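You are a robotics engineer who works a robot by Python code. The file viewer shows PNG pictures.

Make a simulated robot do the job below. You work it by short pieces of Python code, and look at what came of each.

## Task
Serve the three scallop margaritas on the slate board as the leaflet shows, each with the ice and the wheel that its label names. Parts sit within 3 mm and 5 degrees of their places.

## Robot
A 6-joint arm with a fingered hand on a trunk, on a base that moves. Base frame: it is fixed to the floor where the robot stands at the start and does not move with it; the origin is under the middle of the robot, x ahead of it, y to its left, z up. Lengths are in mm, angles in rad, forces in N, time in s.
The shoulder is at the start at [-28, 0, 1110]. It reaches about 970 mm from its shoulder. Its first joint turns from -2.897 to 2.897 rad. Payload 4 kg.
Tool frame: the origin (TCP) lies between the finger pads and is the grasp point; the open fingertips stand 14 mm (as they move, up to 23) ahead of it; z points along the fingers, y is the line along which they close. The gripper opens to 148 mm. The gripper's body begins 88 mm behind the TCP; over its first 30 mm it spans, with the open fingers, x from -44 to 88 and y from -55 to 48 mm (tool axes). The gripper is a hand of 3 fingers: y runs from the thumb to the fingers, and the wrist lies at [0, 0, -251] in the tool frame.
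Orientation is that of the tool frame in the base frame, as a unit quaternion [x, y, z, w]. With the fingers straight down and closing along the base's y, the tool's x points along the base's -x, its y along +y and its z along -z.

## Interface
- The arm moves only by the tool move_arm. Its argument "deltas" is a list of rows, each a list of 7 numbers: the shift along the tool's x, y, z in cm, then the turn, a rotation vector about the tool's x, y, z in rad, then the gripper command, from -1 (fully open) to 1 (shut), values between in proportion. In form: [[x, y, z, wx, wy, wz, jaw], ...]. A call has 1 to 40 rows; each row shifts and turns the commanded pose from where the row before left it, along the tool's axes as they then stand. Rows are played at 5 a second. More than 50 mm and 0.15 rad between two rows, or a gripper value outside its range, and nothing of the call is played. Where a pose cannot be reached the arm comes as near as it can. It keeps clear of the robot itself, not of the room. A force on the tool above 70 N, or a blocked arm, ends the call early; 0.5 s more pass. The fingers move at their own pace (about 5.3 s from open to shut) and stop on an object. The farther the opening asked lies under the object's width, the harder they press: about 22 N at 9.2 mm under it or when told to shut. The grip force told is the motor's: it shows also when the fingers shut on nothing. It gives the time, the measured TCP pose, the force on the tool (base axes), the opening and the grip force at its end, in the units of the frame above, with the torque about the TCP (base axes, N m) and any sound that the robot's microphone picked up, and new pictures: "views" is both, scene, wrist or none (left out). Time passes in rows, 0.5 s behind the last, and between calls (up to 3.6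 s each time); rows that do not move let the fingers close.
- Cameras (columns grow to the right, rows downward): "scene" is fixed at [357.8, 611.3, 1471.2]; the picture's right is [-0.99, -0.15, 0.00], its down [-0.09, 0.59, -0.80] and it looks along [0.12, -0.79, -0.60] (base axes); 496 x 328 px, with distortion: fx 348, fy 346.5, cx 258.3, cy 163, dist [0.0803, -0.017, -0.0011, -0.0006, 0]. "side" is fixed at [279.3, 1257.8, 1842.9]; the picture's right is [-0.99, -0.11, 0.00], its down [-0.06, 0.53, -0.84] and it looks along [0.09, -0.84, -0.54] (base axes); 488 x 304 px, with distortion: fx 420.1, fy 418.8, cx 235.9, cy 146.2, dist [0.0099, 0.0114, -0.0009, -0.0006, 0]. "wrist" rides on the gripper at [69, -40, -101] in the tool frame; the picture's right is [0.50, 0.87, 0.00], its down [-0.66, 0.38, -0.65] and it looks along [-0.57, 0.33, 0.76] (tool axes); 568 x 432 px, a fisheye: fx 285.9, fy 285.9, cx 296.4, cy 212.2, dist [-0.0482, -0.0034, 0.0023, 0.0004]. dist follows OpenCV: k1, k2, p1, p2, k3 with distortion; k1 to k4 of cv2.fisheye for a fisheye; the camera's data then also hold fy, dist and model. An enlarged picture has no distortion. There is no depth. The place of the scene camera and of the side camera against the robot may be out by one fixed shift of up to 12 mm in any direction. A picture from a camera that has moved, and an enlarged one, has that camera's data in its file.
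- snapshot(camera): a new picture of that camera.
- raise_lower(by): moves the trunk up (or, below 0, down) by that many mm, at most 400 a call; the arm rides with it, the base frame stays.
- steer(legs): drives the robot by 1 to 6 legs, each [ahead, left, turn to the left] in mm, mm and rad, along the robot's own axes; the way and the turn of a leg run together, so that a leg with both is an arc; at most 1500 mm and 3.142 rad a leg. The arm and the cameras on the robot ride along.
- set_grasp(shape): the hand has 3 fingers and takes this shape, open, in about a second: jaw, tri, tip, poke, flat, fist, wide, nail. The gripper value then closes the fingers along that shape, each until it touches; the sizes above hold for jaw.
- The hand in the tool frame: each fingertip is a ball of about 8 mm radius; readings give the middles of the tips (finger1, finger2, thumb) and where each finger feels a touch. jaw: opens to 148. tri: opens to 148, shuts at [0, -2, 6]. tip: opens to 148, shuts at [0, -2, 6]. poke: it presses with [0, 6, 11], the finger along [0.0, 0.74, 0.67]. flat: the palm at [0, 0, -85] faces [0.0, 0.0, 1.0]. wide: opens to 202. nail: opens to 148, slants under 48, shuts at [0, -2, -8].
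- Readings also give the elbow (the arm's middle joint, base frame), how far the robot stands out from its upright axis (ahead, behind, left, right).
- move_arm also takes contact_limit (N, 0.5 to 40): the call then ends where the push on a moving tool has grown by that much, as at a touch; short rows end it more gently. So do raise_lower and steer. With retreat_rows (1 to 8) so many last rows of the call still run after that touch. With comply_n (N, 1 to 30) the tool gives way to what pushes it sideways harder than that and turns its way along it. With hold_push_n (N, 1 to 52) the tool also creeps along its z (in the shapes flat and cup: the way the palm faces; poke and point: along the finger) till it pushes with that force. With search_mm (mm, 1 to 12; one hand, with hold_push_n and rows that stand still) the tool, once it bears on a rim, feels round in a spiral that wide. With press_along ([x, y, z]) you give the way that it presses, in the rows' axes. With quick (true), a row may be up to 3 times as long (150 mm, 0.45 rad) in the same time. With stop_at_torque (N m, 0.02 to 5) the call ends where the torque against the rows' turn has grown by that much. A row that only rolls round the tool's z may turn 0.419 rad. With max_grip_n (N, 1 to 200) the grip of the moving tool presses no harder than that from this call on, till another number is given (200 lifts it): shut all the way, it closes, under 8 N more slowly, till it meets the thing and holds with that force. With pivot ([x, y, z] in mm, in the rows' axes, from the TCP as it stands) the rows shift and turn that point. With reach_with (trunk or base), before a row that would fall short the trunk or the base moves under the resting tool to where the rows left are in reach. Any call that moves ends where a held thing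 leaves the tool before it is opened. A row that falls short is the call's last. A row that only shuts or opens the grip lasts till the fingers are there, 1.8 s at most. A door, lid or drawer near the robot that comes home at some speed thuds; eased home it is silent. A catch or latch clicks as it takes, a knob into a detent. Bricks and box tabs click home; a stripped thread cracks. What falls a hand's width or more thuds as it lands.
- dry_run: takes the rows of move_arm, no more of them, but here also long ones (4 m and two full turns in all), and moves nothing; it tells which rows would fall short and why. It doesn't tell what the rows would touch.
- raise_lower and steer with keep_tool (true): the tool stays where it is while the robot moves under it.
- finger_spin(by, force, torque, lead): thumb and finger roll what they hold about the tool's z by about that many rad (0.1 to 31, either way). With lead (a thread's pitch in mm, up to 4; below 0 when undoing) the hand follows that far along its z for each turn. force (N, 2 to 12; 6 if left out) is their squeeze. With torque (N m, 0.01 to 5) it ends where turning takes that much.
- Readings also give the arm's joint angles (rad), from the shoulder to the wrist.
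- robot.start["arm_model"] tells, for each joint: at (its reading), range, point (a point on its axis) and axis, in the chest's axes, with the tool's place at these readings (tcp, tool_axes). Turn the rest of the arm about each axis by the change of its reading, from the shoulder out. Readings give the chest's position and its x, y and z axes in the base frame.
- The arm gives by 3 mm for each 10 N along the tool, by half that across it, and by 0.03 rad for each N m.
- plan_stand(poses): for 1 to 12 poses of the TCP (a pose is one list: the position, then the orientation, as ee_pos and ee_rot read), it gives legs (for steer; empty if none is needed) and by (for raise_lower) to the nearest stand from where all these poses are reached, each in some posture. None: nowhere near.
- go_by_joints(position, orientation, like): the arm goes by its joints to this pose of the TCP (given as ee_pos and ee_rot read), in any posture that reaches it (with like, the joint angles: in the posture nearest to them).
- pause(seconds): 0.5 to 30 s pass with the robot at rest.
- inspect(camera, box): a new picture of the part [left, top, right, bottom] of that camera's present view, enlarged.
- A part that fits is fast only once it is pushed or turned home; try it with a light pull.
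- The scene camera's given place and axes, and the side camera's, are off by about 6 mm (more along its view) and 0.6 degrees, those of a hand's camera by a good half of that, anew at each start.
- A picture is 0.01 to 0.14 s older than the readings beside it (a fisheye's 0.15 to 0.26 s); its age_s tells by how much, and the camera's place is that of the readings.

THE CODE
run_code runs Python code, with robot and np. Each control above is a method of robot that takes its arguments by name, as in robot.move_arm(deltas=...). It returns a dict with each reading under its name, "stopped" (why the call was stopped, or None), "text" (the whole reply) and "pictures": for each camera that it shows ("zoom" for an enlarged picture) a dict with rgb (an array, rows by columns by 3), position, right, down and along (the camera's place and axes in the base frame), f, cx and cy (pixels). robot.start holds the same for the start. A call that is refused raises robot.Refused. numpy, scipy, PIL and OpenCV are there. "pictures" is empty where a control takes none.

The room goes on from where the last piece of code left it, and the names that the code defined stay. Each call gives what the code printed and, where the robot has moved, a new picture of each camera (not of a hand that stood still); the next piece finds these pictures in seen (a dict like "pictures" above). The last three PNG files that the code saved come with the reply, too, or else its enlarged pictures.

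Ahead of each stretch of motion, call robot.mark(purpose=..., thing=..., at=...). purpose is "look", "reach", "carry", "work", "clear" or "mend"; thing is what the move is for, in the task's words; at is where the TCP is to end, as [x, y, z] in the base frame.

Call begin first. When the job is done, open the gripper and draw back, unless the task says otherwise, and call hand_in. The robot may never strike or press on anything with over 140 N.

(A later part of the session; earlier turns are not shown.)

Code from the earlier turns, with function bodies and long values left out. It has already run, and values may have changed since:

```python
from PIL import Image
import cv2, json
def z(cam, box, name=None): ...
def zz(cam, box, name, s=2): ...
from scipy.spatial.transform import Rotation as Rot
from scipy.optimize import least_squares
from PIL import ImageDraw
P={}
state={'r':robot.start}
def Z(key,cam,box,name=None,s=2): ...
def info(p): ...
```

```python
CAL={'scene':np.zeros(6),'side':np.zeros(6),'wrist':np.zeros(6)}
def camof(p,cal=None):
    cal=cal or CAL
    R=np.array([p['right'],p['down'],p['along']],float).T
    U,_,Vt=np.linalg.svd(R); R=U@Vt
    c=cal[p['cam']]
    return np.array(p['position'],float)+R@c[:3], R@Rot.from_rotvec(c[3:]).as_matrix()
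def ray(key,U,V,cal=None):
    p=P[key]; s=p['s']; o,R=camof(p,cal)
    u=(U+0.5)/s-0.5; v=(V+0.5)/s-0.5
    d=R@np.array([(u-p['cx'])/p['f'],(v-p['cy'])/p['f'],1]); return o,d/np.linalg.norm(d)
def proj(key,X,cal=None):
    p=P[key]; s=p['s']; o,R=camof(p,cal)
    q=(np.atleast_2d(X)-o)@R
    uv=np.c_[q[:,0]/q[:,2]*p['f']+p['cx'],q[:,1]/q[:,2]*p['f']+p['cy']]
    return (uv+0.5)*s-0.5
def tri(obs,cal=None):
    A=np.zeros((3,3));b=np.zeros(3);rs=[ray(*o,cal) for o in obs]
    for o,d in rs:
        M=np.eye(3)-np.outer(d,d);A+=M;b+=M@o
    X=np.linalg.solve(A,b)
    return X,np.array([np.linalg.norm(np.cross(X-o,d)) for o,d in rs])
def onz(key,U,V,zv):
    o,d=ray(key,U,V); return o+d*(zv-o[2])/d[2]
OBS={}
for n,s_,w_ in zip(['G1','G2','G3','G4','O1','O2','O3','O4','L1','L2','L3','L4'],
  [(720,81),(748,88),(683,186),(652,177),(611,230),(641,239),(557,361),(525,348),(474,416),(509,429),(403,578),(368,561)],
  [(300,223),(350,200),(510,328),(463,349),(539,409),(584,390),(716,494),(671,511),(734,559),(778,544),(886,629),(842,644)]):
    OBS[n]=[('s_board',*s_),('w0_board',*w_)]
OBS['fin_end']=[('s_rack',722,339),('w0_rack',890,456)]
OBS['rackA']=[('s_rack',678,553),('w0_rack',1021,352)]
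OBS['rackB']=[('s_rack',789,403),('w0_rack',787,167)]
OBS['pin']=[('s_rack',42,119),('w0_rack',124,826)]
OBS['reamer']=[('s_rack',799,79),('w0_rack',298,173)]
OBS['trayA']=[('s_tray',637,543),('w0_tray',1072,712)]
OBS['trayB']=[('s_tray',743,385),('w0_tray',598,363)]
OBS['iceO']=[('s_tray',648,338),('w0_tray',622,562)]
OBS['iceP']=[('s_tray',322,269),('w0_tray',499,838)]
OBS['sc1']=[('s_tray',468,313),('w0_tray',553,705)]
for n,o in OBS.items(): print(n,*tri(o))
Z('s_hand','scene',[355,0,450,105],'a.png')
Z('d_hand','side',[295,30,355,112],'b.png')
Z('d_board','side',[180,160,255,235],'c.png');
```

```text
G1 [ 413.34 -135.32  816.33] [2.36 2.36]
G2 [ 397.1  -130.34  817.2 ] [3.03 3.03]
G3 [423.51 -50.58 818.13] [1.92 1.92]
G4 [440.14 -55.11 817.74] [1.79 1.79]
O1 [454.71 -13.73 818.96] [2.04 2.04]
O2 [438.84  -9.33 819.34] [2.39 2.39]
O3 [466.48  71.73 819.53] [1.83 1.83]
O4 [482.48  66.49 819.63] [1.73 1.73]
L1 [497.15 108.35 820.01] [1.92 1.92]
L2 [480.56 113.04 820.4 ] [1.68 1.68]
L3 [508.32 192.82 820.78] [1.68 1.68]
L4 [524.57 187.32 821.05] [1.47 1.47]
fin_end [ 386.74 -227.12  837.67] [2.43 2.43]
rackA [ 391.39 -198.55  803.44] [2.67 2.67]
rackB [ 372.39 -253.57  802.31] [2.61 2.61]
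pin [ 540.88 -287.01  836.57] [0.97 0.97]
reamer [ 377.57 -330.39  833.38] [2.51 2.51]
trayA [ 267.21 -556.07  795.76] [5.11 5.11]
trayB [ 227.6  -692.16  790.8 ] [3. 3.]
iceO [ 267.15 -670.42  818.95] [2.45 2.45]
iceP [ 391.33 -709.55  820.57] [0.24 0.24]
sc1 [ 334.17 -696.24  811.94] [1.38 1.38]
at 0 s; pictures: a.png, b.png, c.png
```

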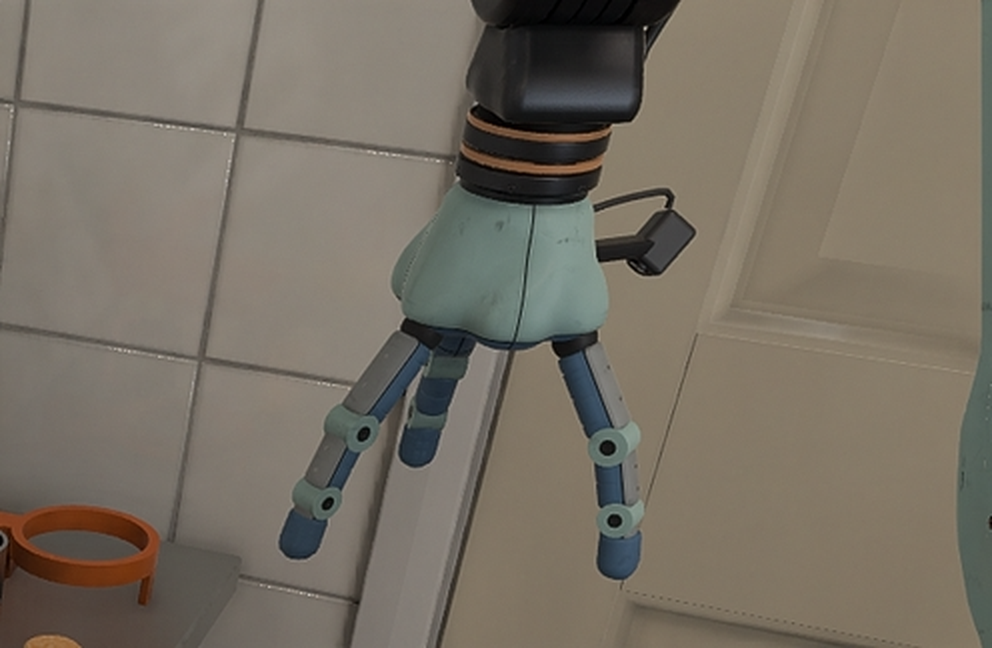

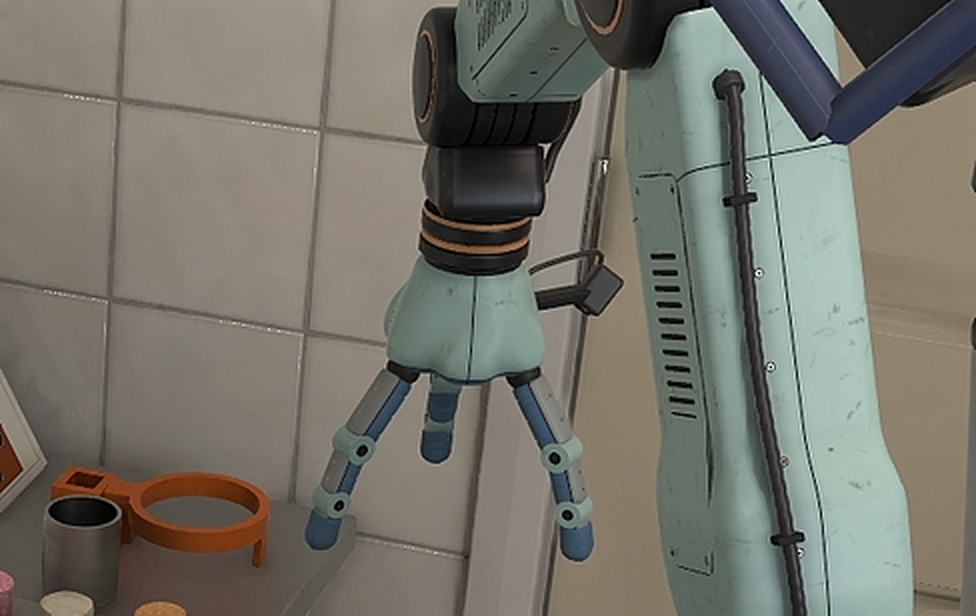

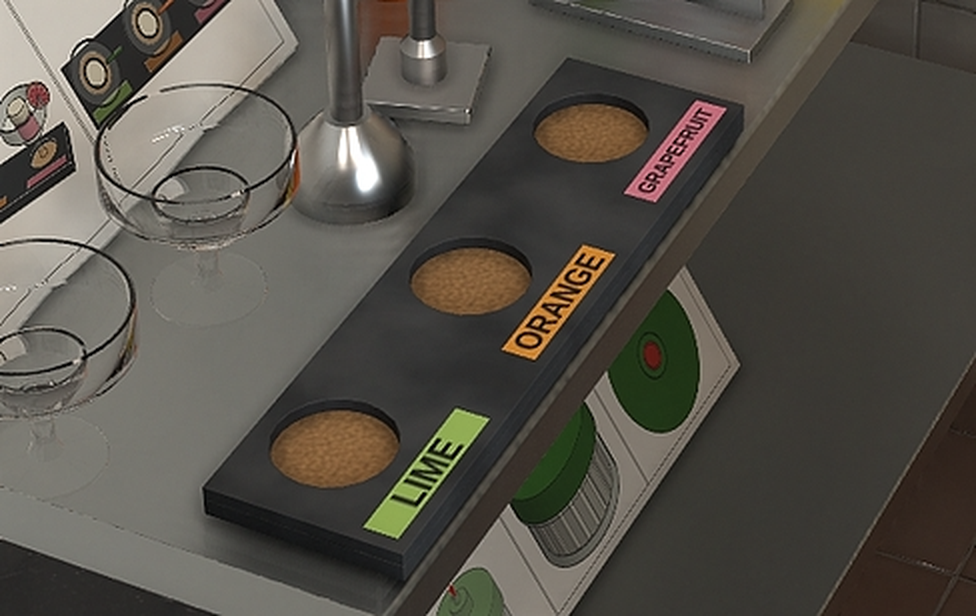

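```python
for n,d_ in zip(['G1','G2','G3','G4','O1','O2','O3','O4','L1','L2','L3','L4'],
  [(697,100),(727,107),(656,202),(624,194),(585,245),(616,252),(535,361),(501,351),(455,407),(490,417),(399,539),(362,527)]):
    OBS[n].append(('d_board',*d_))
def tipsW(r):
    return np.array(r['ee_pos'])+Rot.from_quat(r['ee_rot']).apply(np.array(r['fingertips']))
T0=tipsW(robot.start)
KNOWN=[('s_hand',T0[0],(619,559),1.5),('s_hand',T0[1],(299,539),1.5),('s_hand',T0[2],(417,449),1.5),
       ('d_hand',T0[0],(577,544),1.5),('d_hand',T0[1],(320,534),1.5),('d_hand',T0[2],(435,448),1.5)]
for k,X,uv,_ in KNOWN: print(k,proj(k,X),uv)
ZG=[['G1','G2','G3','G4','O1','O2','O3','O4','L1','L2','L3','L4'],['rackA','rackB'],['trayA','trayB'],['iceO','iceP']]
def BA(verbose=True):
    names=list(OBS); X0=np.array([tri(OBS[n])[0] for n in names])
    def unpack(x): return {'scene':x[:6],'side':x[6:12],'wrist':x[12:18]},x[18:].reshape(-1,3)
    bykey={}
    for i,n in enumerate(names):
        for k,U,V in OBS[n]: bykey.setdefault(k,[]).append((i,U,V))
    bykey={k:np.array(v) for k,v in bykey.items()}
    def res(x):
        cal,X=unpack(x); r=[]
        for k,a in bykey.items():
            Xi=X[a[:,0].astype(int)]; p=P[k]
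            mmpp=np.abs((Xi-p['position'])@p['along'])/(p['f']*p['s'])
            sig=np.hypot(1.2,0.25/mmpp)
            r+=list(((proj(k,Xi,cal)-a[:,1:])/sig[:,None]).ravel())
        for k,Xk,uv,sg in KNOWN:
            p=P[k]; mmpp=abs((Xk-p['position'])@p['along'])/(p['f']*p['s'])
            r+=list((proj(k,Xk,cal)[0]-uv)*mmpp/sg)
        for g in ZG:
            zz_=np.array([X[names.index(n),2] for n in g]); r+=list((zz_-zz_.mean())/0.15)
        for c,(a,b) in {'scene':(9,.0105),'side':(9,.0105),'wrist':(3,.006)}.items():
            r+=list(cal[c][:3]/a)+list(cal[c][3:]/b)
        return np.array(r)
    s=least_squares(res,np.r_[CAL['scene'],CAL['side'],CAL['wrist'],X0.ravel()],loss='soft_l1',x_scale='jac')
    cal,X=unpack(s.x)
    for c in cal: CAL[c]=cal[c].copy()
    if verbose:
        for c in cal: print(c,cal[c][:3],np.degrees(cal[c][3:]))
        for n,x in zip(names,X): print(n,x,tri(OBS[n])[1])
    return dict(zip(names,X))
PT=BA()
for k,X,uv,_ in KNOWN: print(k,proj(k,X),uv)
print(proj('w0_rack',T0[1]))
Z('s_gA','scene',[115,215,180,275],'a.png')
Z('s_gB','scene',[158,182,215,237],'b.png')
Z('w0_gAB','wrist',[315,325,380,380],'c.png');
```

```text
s_hand [[653.26 551.79]] (619, 559)
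s_hand [[332.63 531.44]] (299, 539)
s_hand [[449.84 438.77]] (417, 449)
d_hand [[576.74 555.42]] (577, 544)
d_hand [[322.48 542.91]] (320, 534)
d_hand [[436.37 457.43]] (435, 448)
scene [2.36 4.56 0.13] [0.44 0.6  0.09]
side [0.39 0.8  2.16] [-0.07 -0.02  0.36]
wrist [-0.24 -0.13  0.81] [ 0.2   0.   -0.18]
G1 [ 402.75 -141.05  819.68] [0.38 0.09 0.37]
G2 [ 386.94 -135.83  819.74] [0.37 0.45 0.12]
G3 [414.5  -56.28 819.69] [0.66 0.33 0.41]
G4 [430.66 -61.02 819.68] [0.54 0.34 0.21]
O1 [445.35 -19.67 819.74] [0.14 0.25 0.39]
O2 [429.76 -15.21 819.78] [0.24 0.1  0.14]
O3 [457.88  65.82 819.68] [0.04 0.25 0.28]
O4 [473.91  60.61 819.7 ] [0.2  0.12 0.2 ]
L1 [488.78 102.18 819.72] [0.29 0.47 0.53]
L2 [472.41 106.97 819.76] [0.25 0.04 0.25]
L3 [500.46 187.   819.69] [0.34 0.07 0.28]
L4 [516.9  181.52 819.73] [0.19 0.14 0.22]
fin_end [ 375.6  -231.83  841.83] [0.07 0.07]
rackA [ 380.61 -203.41  807.5 ] [0.03 0.03]
rackB [ 361.18 -257.74  807.5 ] [0.22 0.22]
pin [ 527.5  -290.47  841.33] [0.11 0.11]
reamer [ 365.2  -333.28  839.64] [0.13 0.13]
trayA [ 254.21 -550.04  809.64] [1.69 1.69]
trayB [ 214.35 -677.54  809.65] [0.3 0.3]
iceO [ 252.64 -657.43  835.93] [0.07 0.07]
iceP [ 373.79 -696.9   835.94] [0.25 0.25]
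sc1 [ 317.87 -683.11  828.38] [0.02 0.02]
s_hand [[617.86 559.67]] (619, 559)
s_hand [[300.34 539.45]] (299, 539)
s_hand [[416.51 448.34]] (417, 449)
d_hand [[576.04 544.76]] (577, 544)
d_hand [[321.34 533.83]] (320, 534)
d_hand [[434.88 447.61]] (435, 448)
[[770.21 685.76]]
at 0 s; pictures: a.png, b.png, c.png
```

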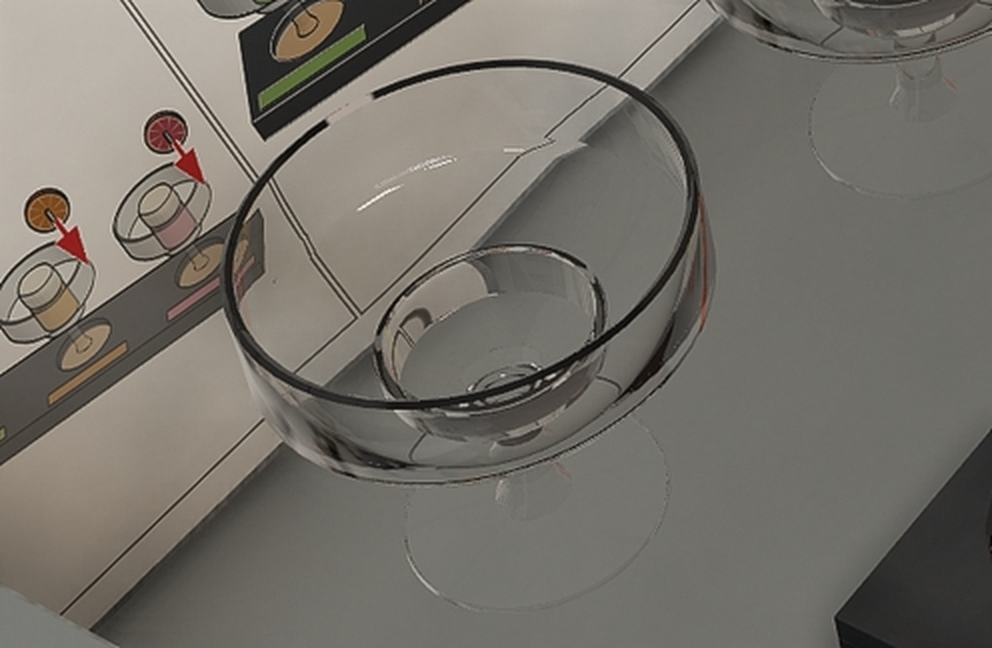

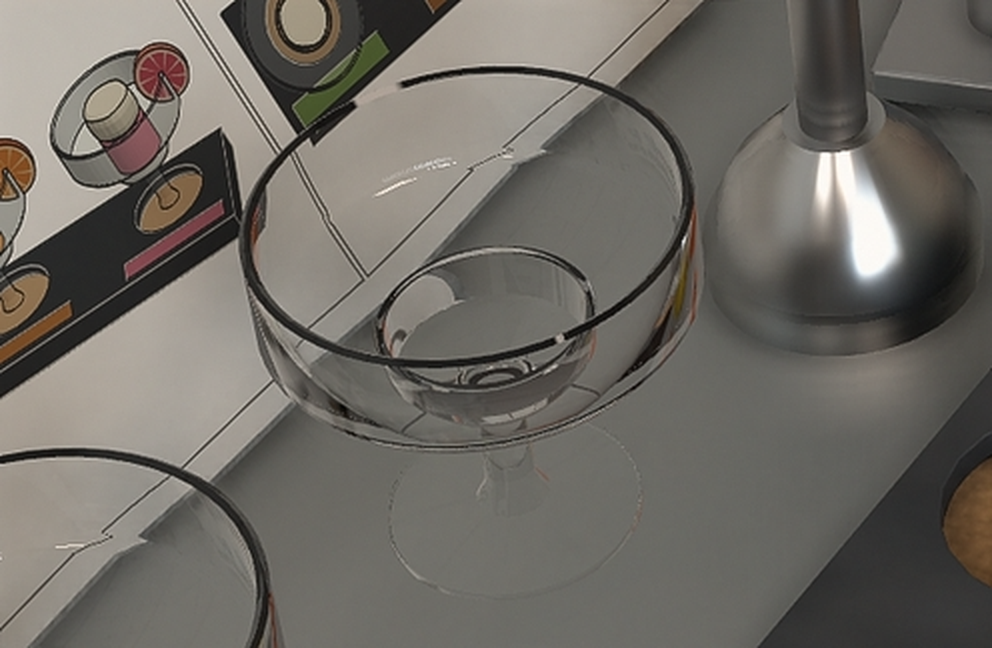

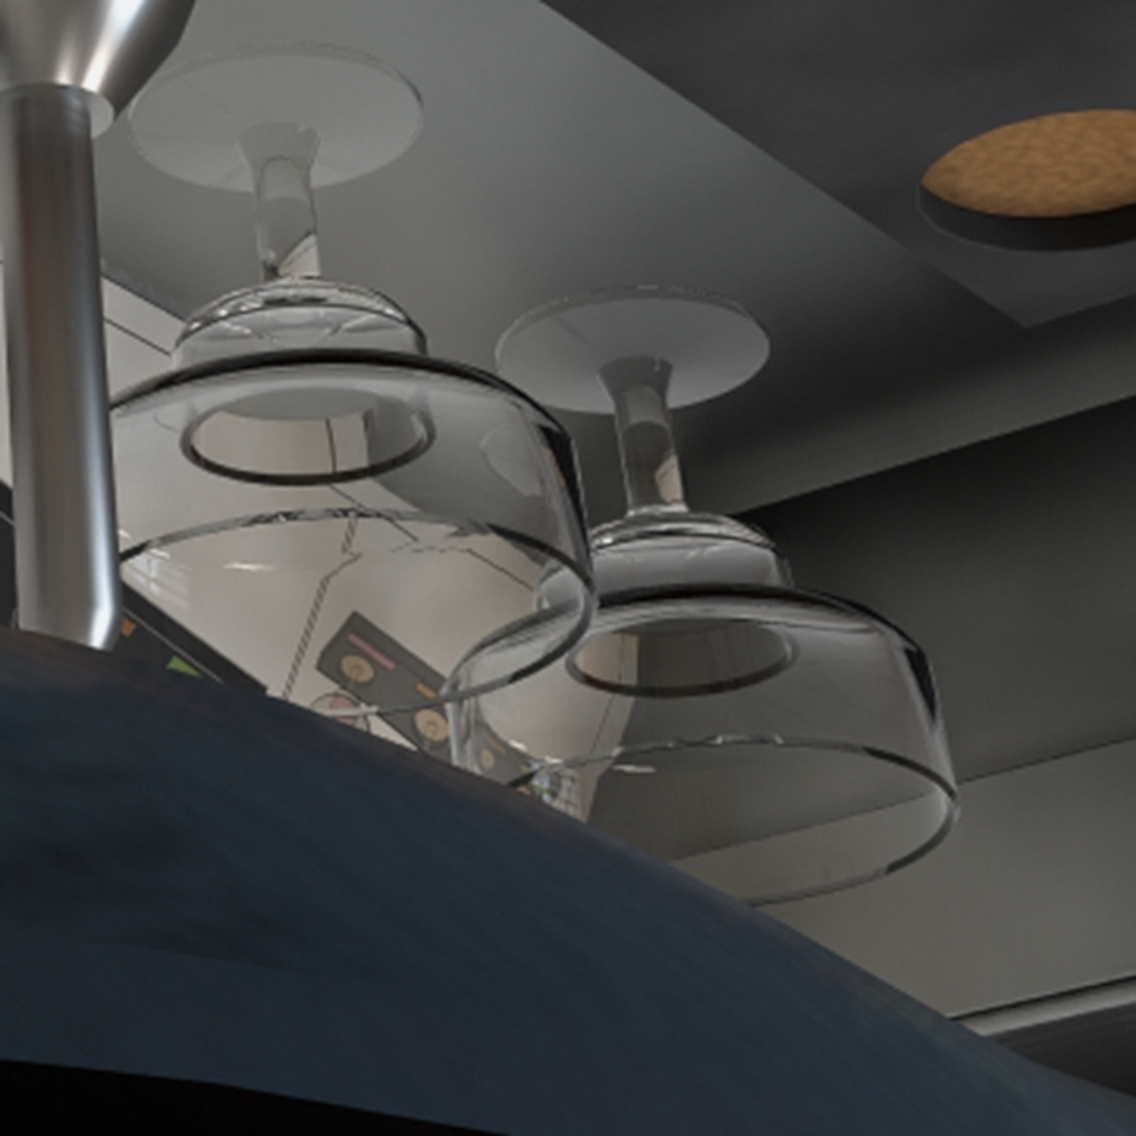

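```python
def fitc(obs,z0,r0=None,fixz=False,fixr=False):
    rs=[ray(k,*uv) for k,l in obs.items() for uv in l]
    O=np.array([r[0] for r in rs]);D=np.array([r[1] for r in rs])
    def pts(zv): return O+D*((zv-O[:,2])/D[:,2])[:,None]
    c=pts(z0).mean(0)
    if r0 is None: r0=np.linalg.norm(pts(z0)-c,axis=1).mean()
    def res(x):
        zv=z0 if fixz else x[2]; r=r0 if fixr else x[3]
        return np.r_[np.linalg.norm(pts(zv)[:,:2]-x[:2],axis=1)-r,(x[2]-z0)*1e-3,(x[3]-r0)*1e-3]
    s=least_squares(res,[c[0],c[1],z0,r0]); return s.x,round(float(np.std(s.fun)),2)
def circ(c,r,n=120):
    t=np.linspace(0,2*np.pi,n); return np.c_[c[0]+r*np.cos(t),c[1]+r*np.sin(t),np.full(n,c[2])]
def over(key,curves,name,dots=True):
    p=P[key]; im=Image.fromarray(p['rgb']); im=im.resize((int(im.width*p['s']),int(im.height*p['s'])),Image.LANCZOS); d=ImageDraw.Draw(im)
    cols=['red','cyan','yellow','lime','magenta','blue','white']
    for i,c in enumerate(curves):
        for u,v in proj(key,c): d.ellipse([u-1,v-1,u+1,v+1],fill=cols[i%7])
    im.save(name)
rimA={'s_gA':[(225,280),(260,183),(328,123),(375,96),(510,63),(620,85),(680,140),(693,190),(660,280),(560,364),(400,405),(290,380),(240,330)],
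      'w0_gAB':[(955,805),(920,770),(860,747),(740,738),(620,752),(520,782),(920,851),(890,870),(800,898)]}
rimB={'s_gB':[(246,225),(280,157),(355,104),(402,83),(510,70),(610,91),(675,145),(688,190),(650,278),(560,338),(420,363),(310,340),(258,285)],
      'w0_gAB':[(592,595),(550,550),(490,526),(350,513),(220,524),(130,557),(560,648),(500,680),(400,707)]}
footA={'s_gA':[(405,535),(430,585),(500,610),(600,586),(655,530),(668,485),(650,430)],
       'w0_gAB':[(497,355),(530,315),(640,288),(740,305),(769,345),(730,388),(560,406)]}
footB={'s_gB':[(389,520),(420,577),(500,597),(600,567),(643,495),(620,445)],
       'w0_gAB':[(131,115),(180,65),(290,43),(390,65),(423,110),(380,165),(200,184)]}
print('rimA',fitc(rimA,890)); print('rimB',fitc(rimB,890)); print('footA',fitc(footA,800)); print('footB',fitc(footB,800))
wellA={'s_gA':[(376,350),(410,287),(510,246),(580,262),(605,310)],'w0_gAB':[(568,660),(600,686),(680,695),(760,682),(796,650)]}
print('wellA',fitc(wellA,860))
Z('s_hL','scene',[185,245,230,280],'a.png')
Z('s_hOG','scene',[218,183,282,240],'b.png')
Z('s_gC','scene',[195,98,240,135],'c.png');
```

```text
rimA (array([669.33, 132.8 , 888.95,  45.52]), 0.54)
rimB (array([621.69,   9.27, 888.74,  45.34]), 0.44)
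footA (array([669.28, 132.51, 802.01,  28.32]), 0.79)
footB (array([621.51,   9.16, 801.98,  28.37]), 0.87)
wellA (array([668.89, 133.14, 859.  ,  22.45]), 0.37)
at 0 s; pictures: a.png, b.png, c.png
```

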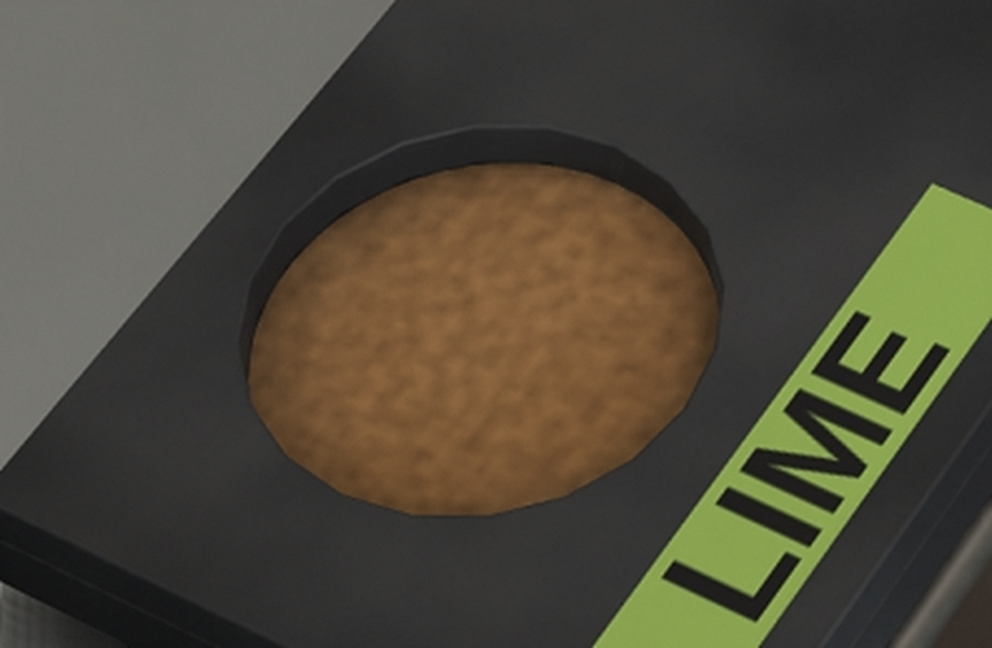

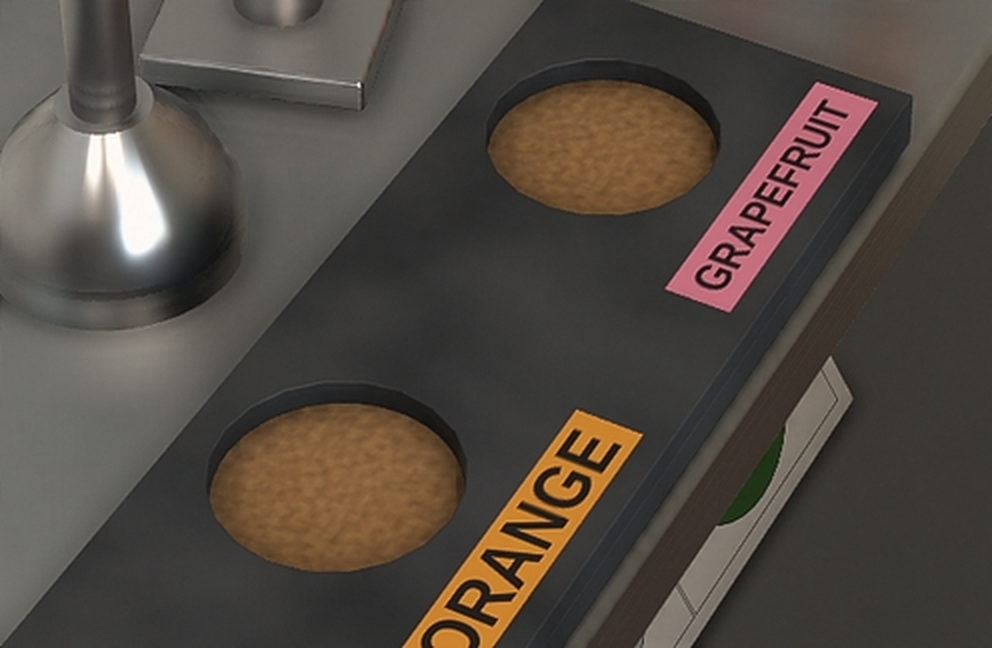

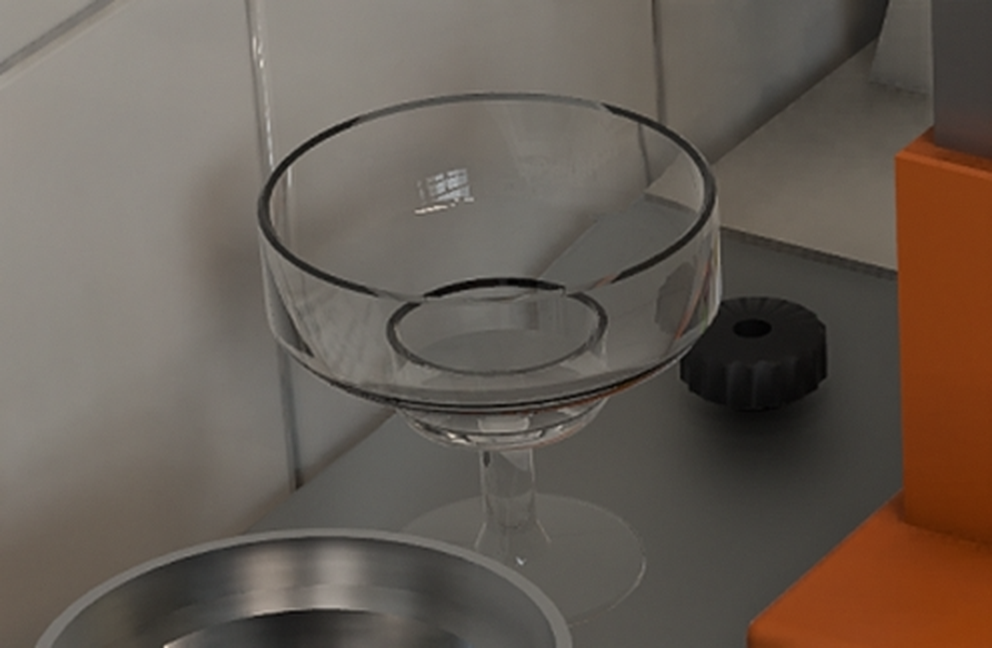

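```python
hL={'s_hL':[(240,340),(280,227),(400,148),(510,125),(620,148),(707,230),(723,295),(682,410),(565,497),(455,516),(342,493),(252,405)]}
hO={'s_hOG':[(207,480),(235,420),(325,380),(410,396),(457,438),(466,485),(420,550),(325,572),(240,542)]}
hG={'s_hOG':[(486,135),(520,82),(595,58),(670,74),(712,110),(720,145),(685,195),(600,215),(520,190)]}
H={}
for n,h in zip('LOG',[hL,hO,hG]):
    f=fitc(h,819.5,fixz=True); H[n]=f[0][:3]; print(n,f)
print(np.linalg.norm(H['L']-H['O']),np.linalg.norm(H['G']-H['O']),np.degrees(np.arctan2(*(H['L']-H['G'])[1::-1])))
# cork depth
for zv in [815,813,812,811,810]:
    print(zv,[round(np.linalg.norm(onz('s_hL',*uv,zv)[:2]-H['L'][:2]),1) for uv in [(300,255),(400,183),(510,163),(620,182),(690,240)]])
rimC={'s_gC':[(263,210),(300,152),(360,119),(490,97),(600,105),(680,143),(711,190),(690,233),(620,277),(440,301),(360,289),(290,257)]}
print('rimC',fitc(rimC,888.9,fixz=True),fitc(rimC,888.9,45.4,fixr=True))
Z('s_mid','scene',[195,50,275,215],'a.png',s=3)
Z('d_mid','side',[180,70,250,195],'b.png',s=3)
Z('w0_mid','wrist',[130,240,340,390],'c.png');
```

```text
L (array([538.51, 129.65, 819.5 ,  29.1 ]), 0.18)
O (array([495.52,   7.92, 819.5 ,  29.03]), 0.31)
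G (array([ 452.62, -113.27,  819.5 ,   28.84]), 0.24)
129.09047615946082 128.5654347867889 70.52745229891798
815 [np.float64(27.3), np.float64(27.2), np.float64(26.8), np.float64(27.7), np.float64(28.0)]
813 [np.float64(28.5), np.float64(28.8), np.float64(28.4), np.float64(29.0), np.float64(28.6)]
812 [np.float64(29.0), np.float64(29.6), np.float64(29.2), np.float64(29.6), np.float64(29.0)]
811 [np.float64(29.6), np.float64(30.4), np.float64(30.1), np.float64(30.3), np.float64(29.3)]
810 [np.float64(30.2), np.float64(31.2), np.float64(30.9), np.float64(30.9), np.float64(29.7)]
rimC (array([ 655.31, -468.46,  888.9 ,   45.11]), 0.29) (array([ 657.2 , -475.27,  885.26,   45.4 ]), 0.3)
at 0 s; pictures: a.png, b.png, c.png
```

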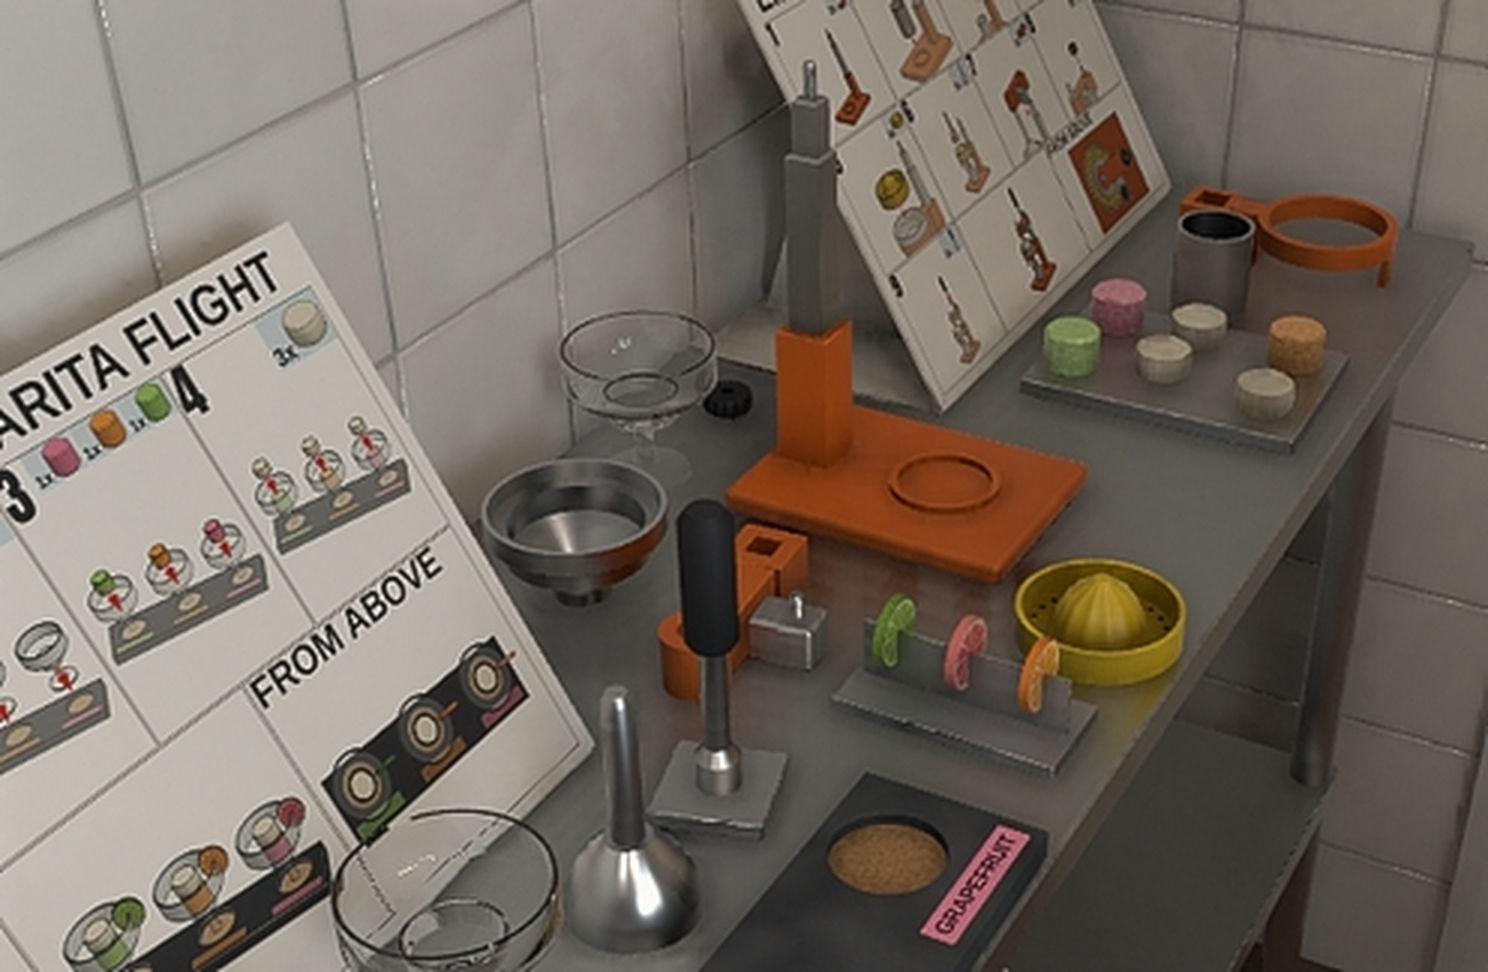

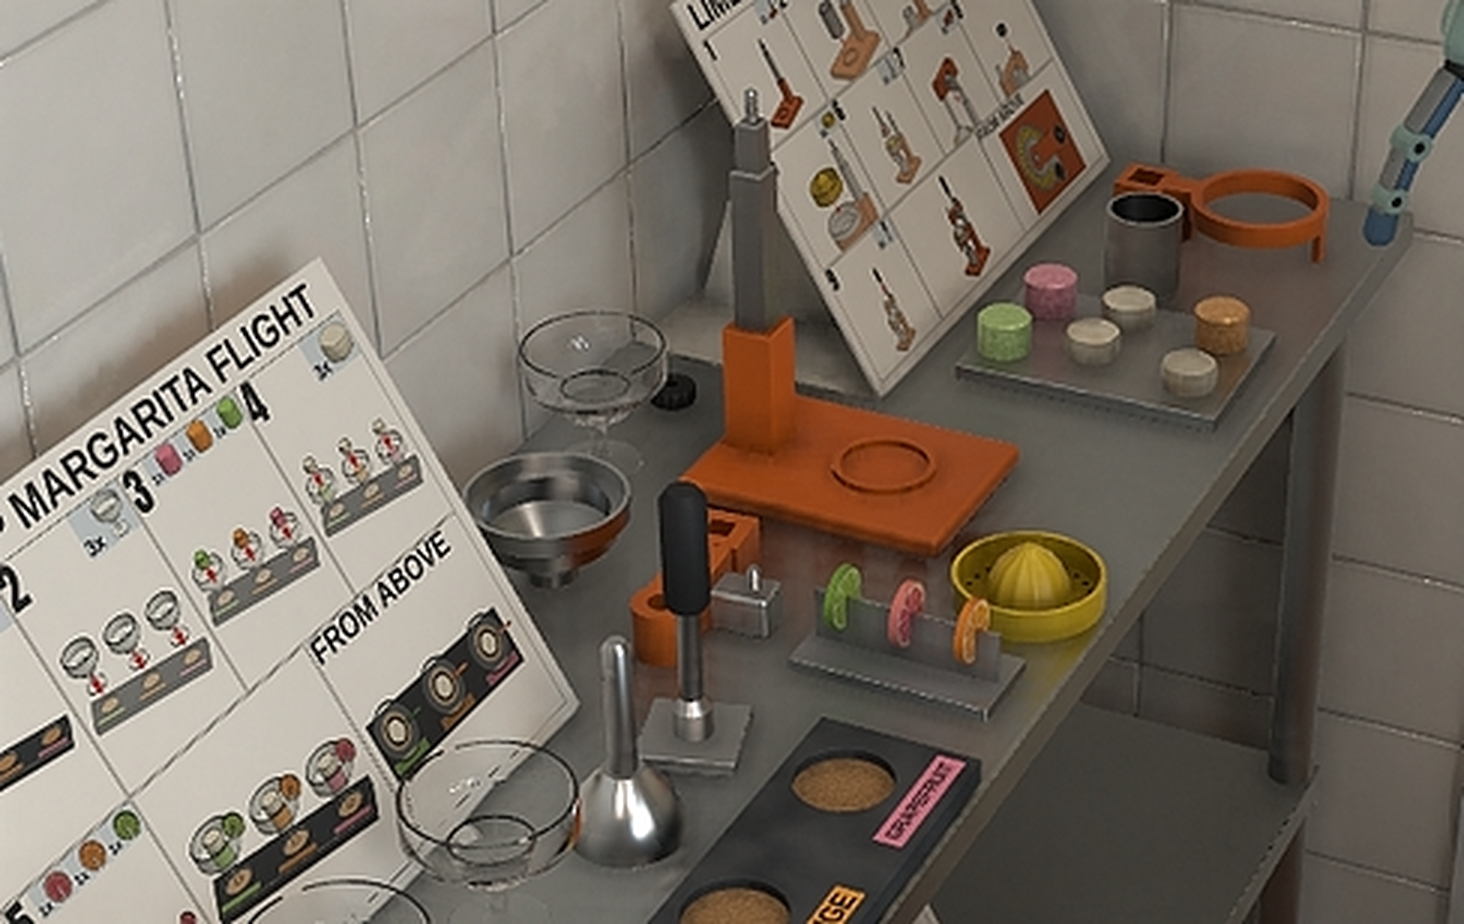

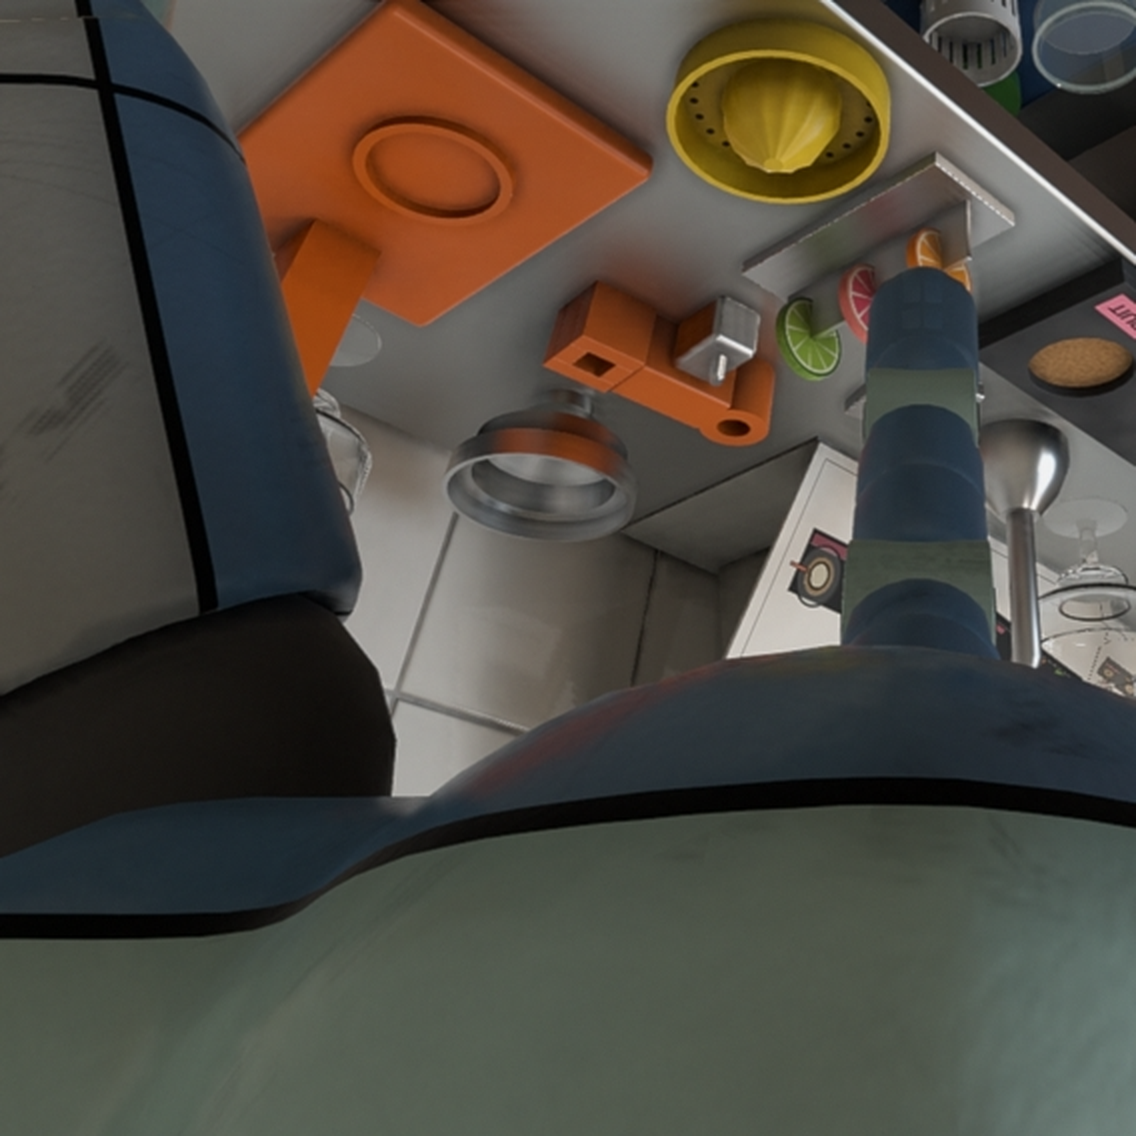

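```python
ang=np.radians(70.53); A_=np.array([np.cos(ang),np.sin(ang),0]); N_=np.array([np.sin(ang),-np.cos(ang),0]); UP=np.array([0,0,1.])
def cf(X): X=np.array(X); return np.array([X@N_,X@A_,X[2]])
def onvert(key,U,V,xy):
    o,d=ray(key,U,V); t=((np.array(xy[:2])-o[:2])@d[:2])/(d[:2]@d[:2]); return o+t*d
def pr(n,X): print(f'{n:12s}',X,' counter frame',cf(X))
b=onz('s_mid',718,783,808); pr('lever base',b); pr('lever top',onvert('s_mid',706,508,b))
b=onz('s_mid',634,903,800); pr('ram base',b); pr('ram top',onvert('s_mid',614,692,b))
b=onz('s_mid',815,450,812); pr('col base',b); pr('col top',onvert('s_mid',809,62,b)); pr('col orange',onvert('s_mid',815,326,b))
b=onz('s_mid',581,592,800); pr('funnel',b); pr('funnel top',onvert('s_mid',574,510,b))
print('funnel rim',fitc({'s_mid':[(482,510),(574,459),(667,505),(570,563)],'w0_mid':[(445,480),(540,441),(636,500),(545,542)]},860))
pr('nut',onz('s_mid',728,392,812))
pr('leaf1 BR',onz('s_mid',592,755,800)); pr('leaf2 BL',onz('s_mid',942,413,800)); pr('leaf2 BR',onz('s_mid',1171,192,800))
pr('leaf1 bot',onz('s_g12',100,632,800))
pr('wall',onz('s_gC',330,462,800)); pr('wall',onz('s_gC',260,515,800))
def onplane(key,U,V,n,c):
    o,d=ray(key,U,V); return o+d*(c-o@n)/(d@n)
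pr('leaf1 TR',onplane('s_mid',289,223,A_,onz('s_mid',592,755,800)@A_))
pr('leaf2 edge',onplane('s_mid',740,2,A_,onz('s_mid',942,413,800)@A_))
pr('edge',onz('s_mid',1200,680,800)); pr('edge',onz('s_board',400,640,800))
print('cup',fitc({'s_tray':[(429,148),(500,119),(572,150),(500,176)],'w0_tray':[(0,477),(130,540),(222,660),(170,690),(60,655)]},870))
for n,uv,zv in [('iceG',(237,340),835.9),('iceP',(322,269),835.9),('iceO',(648,338),835.9),('sc1',(468,313),828.4),('sc2',(403,371),828.4),('sc3',(590,434),828.4)]:
    pr(n,onz('s_tray',*uv,zv))
for n in 'LOG': pr('hole'+n,H[n])
GA=np.array([669.3,132.7,889]);GB=np.array([621.6,9.2,889]);GC=np.array([655.3,-468.5,889])
pr('GA',GA);pr('GB',GB);pr('GC',GC)
for n in ['fin_end','rackA','rackB','pin','reamer']: pr(n,PT[n])
pr('fin far',onz('s_rack',211,186,841.8))
for n,uv in [('wG',(299,209)),('wP',(474,264)),('wO',(656,319))]: pr(n,onz('s_rack',*uv,841.8))
Z('s_wh1','scene',[250,147,280,170],'a.png')
Z('s_ice','scene',[282,93,322,118],'b.png')
Z('d_all','side',[0,0,488,304],'c.png');
```

```text
lever base   [ 546.57 -166.57  808.  ]  counter frame [570.83  25.13 808.  ]
lever top    [ 545.27 -166.89  970.25]  counter frame [569.71  24.4  970.25]
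ram base     [569.93 -82.68 800.  ]  counter frame [564.89 112.01 800.  ]
ram top      [570.38 -82.54 925.18]  counter frame [565.27 112.3  925.18]
col base     [ 552.54 -493.02  812.  ]  counter frame [ 685.27 -280.66  812.  ]
col top      [ 552.35 -493.05 1060.96]  counter frame [ 685.11 -280.75 1060.96]
col orange   [ 551.33 -493.23  898.23]  counter frame [ 684.21 -281.26  898.23]
funnel       [ 662.38 -333.75  800.  ]  counter frame [735.75 -93.89 800.  ]
funnel top   [ 661.82 -333.93  855.46]  counter frame [735.28 -94.24 855.46]
funnel rim (array([ 661.67, -335.97,  854.63,   54.49]), 2.89)
nut          [ 621.75 -558.71  812.  ]  counter frame [ 772.42 -319.52  812.  ]
leaf1 BR     [ 618.02 -188.71  800.  ]  counter frame [645.58  28.08 800.  ]
leaf2 BL     [ 481.43 -573.35  800.  ]  counter frame [ 645.   -380.09  800.  ]
leaf2 BR     [ 342.46 -958.7   800.  ]  counter frame [ 642.42 -789.73  800.  ]
leaf1 bot    [746.83 174.25 800.  ]  counter frame [646.05 413.21 800.  ]
wall         [ 705.97 -508.11  800.  ]  counter frame [ 834.95 -243.75  800.  ]
wall         [ 715.01 -483.71  800.  ]  counter frame [ 835.34 -217.73  800.  ]
leaf1 TR     [ 754.99 -237.13 1064.15]  counter frame [ 790.85   28.08 1064.15]
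leaf2 edge   [ 617.67 -621.51 1049.  ]  counter frame [ 789.51 -380.09 1049.  ]
edge         [ 307.58 -301.04  800.  ]  counter frame [ 390.33 -181.3   800.  ]
edge         [499.64 202.28 800.  ]  counter frame [403.65 357.25 800.  ]
cup (array([ 311.6 , -760.33,  861.79,   26.84]), 1.07)
iceG         [ 401.46 -633.17  835.9 ]  counter frame [ 589.54 -463.16  835.9 ]
iceP         [ 373.62 -696.44  835.9 ]  counter frame [ 584.39 -532.08  835.9 ]
iceO         [ 252.71 -657.56  835.9 ]  counter frame [ 457.43 -535.73  835.9 ]
sc1          [ 317.88 -683.1   828.4 ]  counter frame [ 527.39 -538.08  828.4 ]
sc2          [ 340.48 -632.55  828.4 ]  counter frame [ 531.84 -482.89  828.4 ]
sc3          [ 273.32 -594.41  828.4 ]  counter frame [ 455.82 -469.32  828.4 ]
holeL        [538.51 129.65 819.5 ]  counter frame [464.5  301.73 819.5 ]
holeO        [495.52   7.92 819.5 ]  counter frame [464.54 172.63 819.5 ]
holeG        [ 452.62 -113.27  819.5 ]  counter frame [464.49  44.07 819.5 ]
GA           [669.3 132.7 889. ]  counter frame [586.8 348.2 889. ]
GB           [621.6   9.2 889. ]  counter frame [582.99 215.86 889.  ]
GC           [ 655.3 -468.5  889. ]  counter frame [ 773.98 -223.29  889.  ]
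fin_end      [ 375.6  -231.83  841.83]  counter frame [431.39 -93.38 841.83]
rackA        [ 380.61 -203.41  807.5 ]  counter frame [426.64 -64.92 807.5 ]
rackB        [ 361.18 -257.74  807.5 ]  counter frame [ 426.44 -122.61  807.5 ]
pin          [ 527.5  -290.47  841.33]  counter frame [594.15 -98.04 841.33]
reamer       [ 365.2  -333.28  839.64]  counter frame [ 455.41 -192.49  839.64]
fin far      [ 487.33 -270.31  841.8 ]  counter frame [549.56 -92.42 841.8 ]
wG           [ 467.59 -264.67  841.8 ]  counter frame [529.07 -93.68 841.8 ]
wP           [ 428.69 -250.36  841.8 ]  counter frame [487.63 -93.15 841.8 ]
wO           [ 389.48 -236.67  841.8 ]  counter frame [446.1  -93.31 841.8 ]
at 0 s; pictures: a.png, b.png, c.png
```

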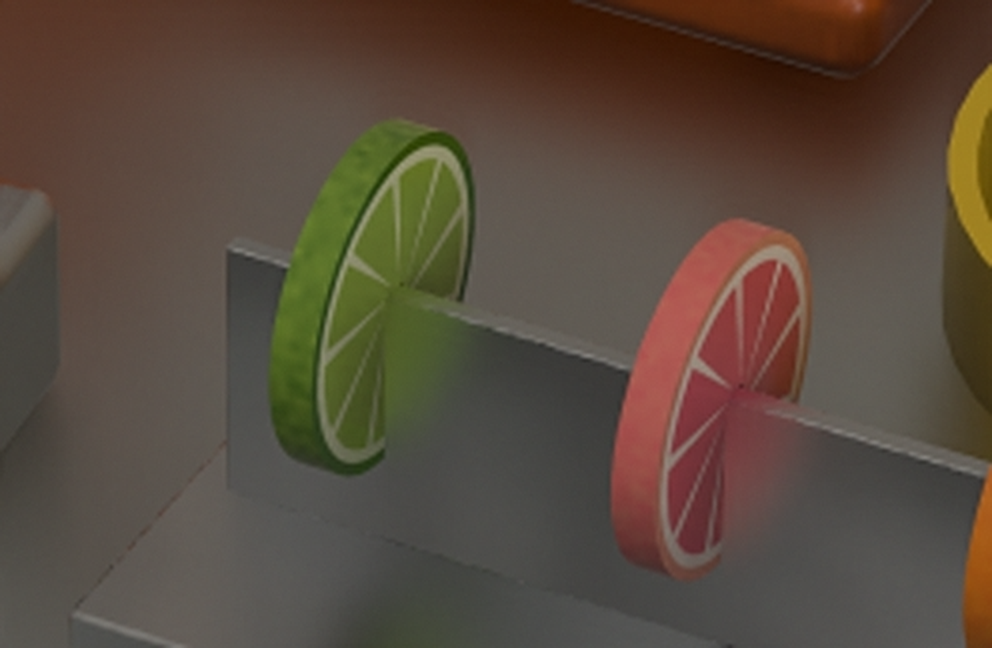

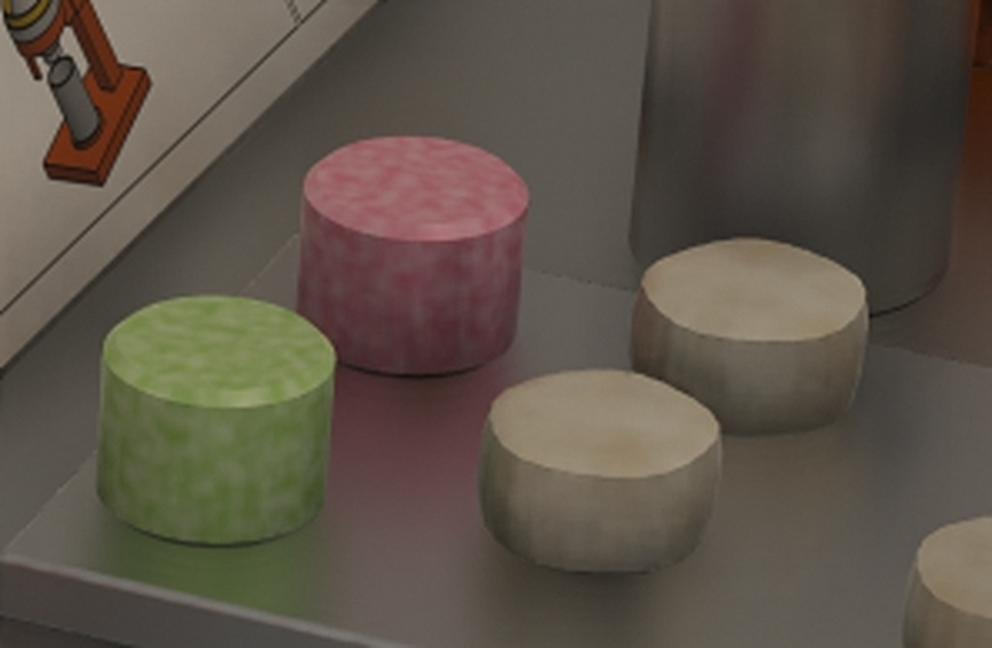

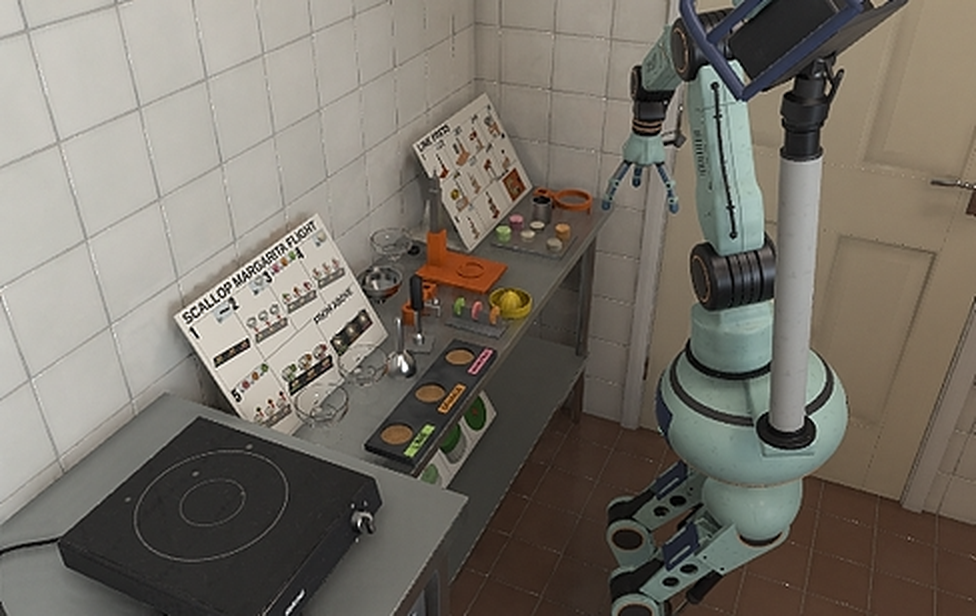

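```python
def W(n,a,zv): return n*N_+a*A_+zv*UP
TH0=ang-np.pi/2
def Rdown(th):
    y=np.array([np.cos(th),np.sin(th),0]); zt=np.array([0,0,-1.]); return Rot.from_matrix(np.c_[np.cross(y,zt),y,zt])
def pose(p,th=TH0): return [float(v) for v in p]+[float(v) for v in Rdown(th).as_quat()]
def wz(p,zv): return np.array([p[0],p[1],zv],float)
sets={'all':[wz(GA,882),wz(GA,960),wz(GC,882),wz(GC,1080),W(584,-532,838),W(457,-536,838),wz(H['G'],880),W(450,-93,855)],
 'AB':[wz(GA,882),wz(GA,960),wz(GB,882),wz(H['L'],890)],
 'C':[wz(GC,882),wz(GC,1000),wz(H['G'],890)],
 'rest':[W(584,-532,838),W(584,-532,950),W(457,-536,838),wz(H['L'],880),wz(H['L'],960),W(450,-93,855)]}
for k,v in sets.items():
    try: print(k,robot.plan_stand(poses=[pose(p) for p in v])['text'])
    except Exception as e: print(k,e)
# rectify leaflet
Z('s_above','scene',[152,152,204,197])
p0=W(645.8,28,800); p1=W(790.85,28,1064.15); u=(p1-p0)/np.linalg.norm(p1-p0); nn=np.cross(A_,u); nn*=np.sign(nn[2]); p0=p0+nn*3
def rect(key,o,ex,ey,w,h,sc,name):
    xs,ys=np.meshgrid(np.arange(int(w*sc))/sc,np.arange(int(h*sc))/sc)
    X=o+xs.reshape(-1,1)*ex+ys.reshape(-1,1)*ey
    uv=(proj(key,X)+0.5)/P[key]['s']-0.5
    im=cv2.remap(P[key]['rgb'],uv[:,0].reshape(xs.shape).astype('f4'),uv[:,1].reshape(xs.shape).astype('f4'),cv2.INTER_CUBIC)
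    if name: Image.fromarray(im).save(name)
    return im
rect('s_above',p0+A_*165+u*120,-A_,-u,165,90,8,'a.png')
print(tri([('d_all',467,497),('w0_mid',0,0)])[0]*0)
Z('w0_hob','wrist',[330,180,480,400],'b.png');
Z('s_all','scene',[0,0,496,328],'c.png');
```

```text
all legs: [[150.0, -150.0, 0.0]]
by: 0.0
AB legs: [[150.0, 0.0, 0.0]]
by: 0.0
C legs: [[225.0, -225.0, 0.0]]
by: 0.0
rest legs: [[150.0, -225.0, 0.0]]
by: -100.0
[ 0. -0.  0.]
at 0 s; pictures: scene, wrist, side, a.png, b.png, c.png
```

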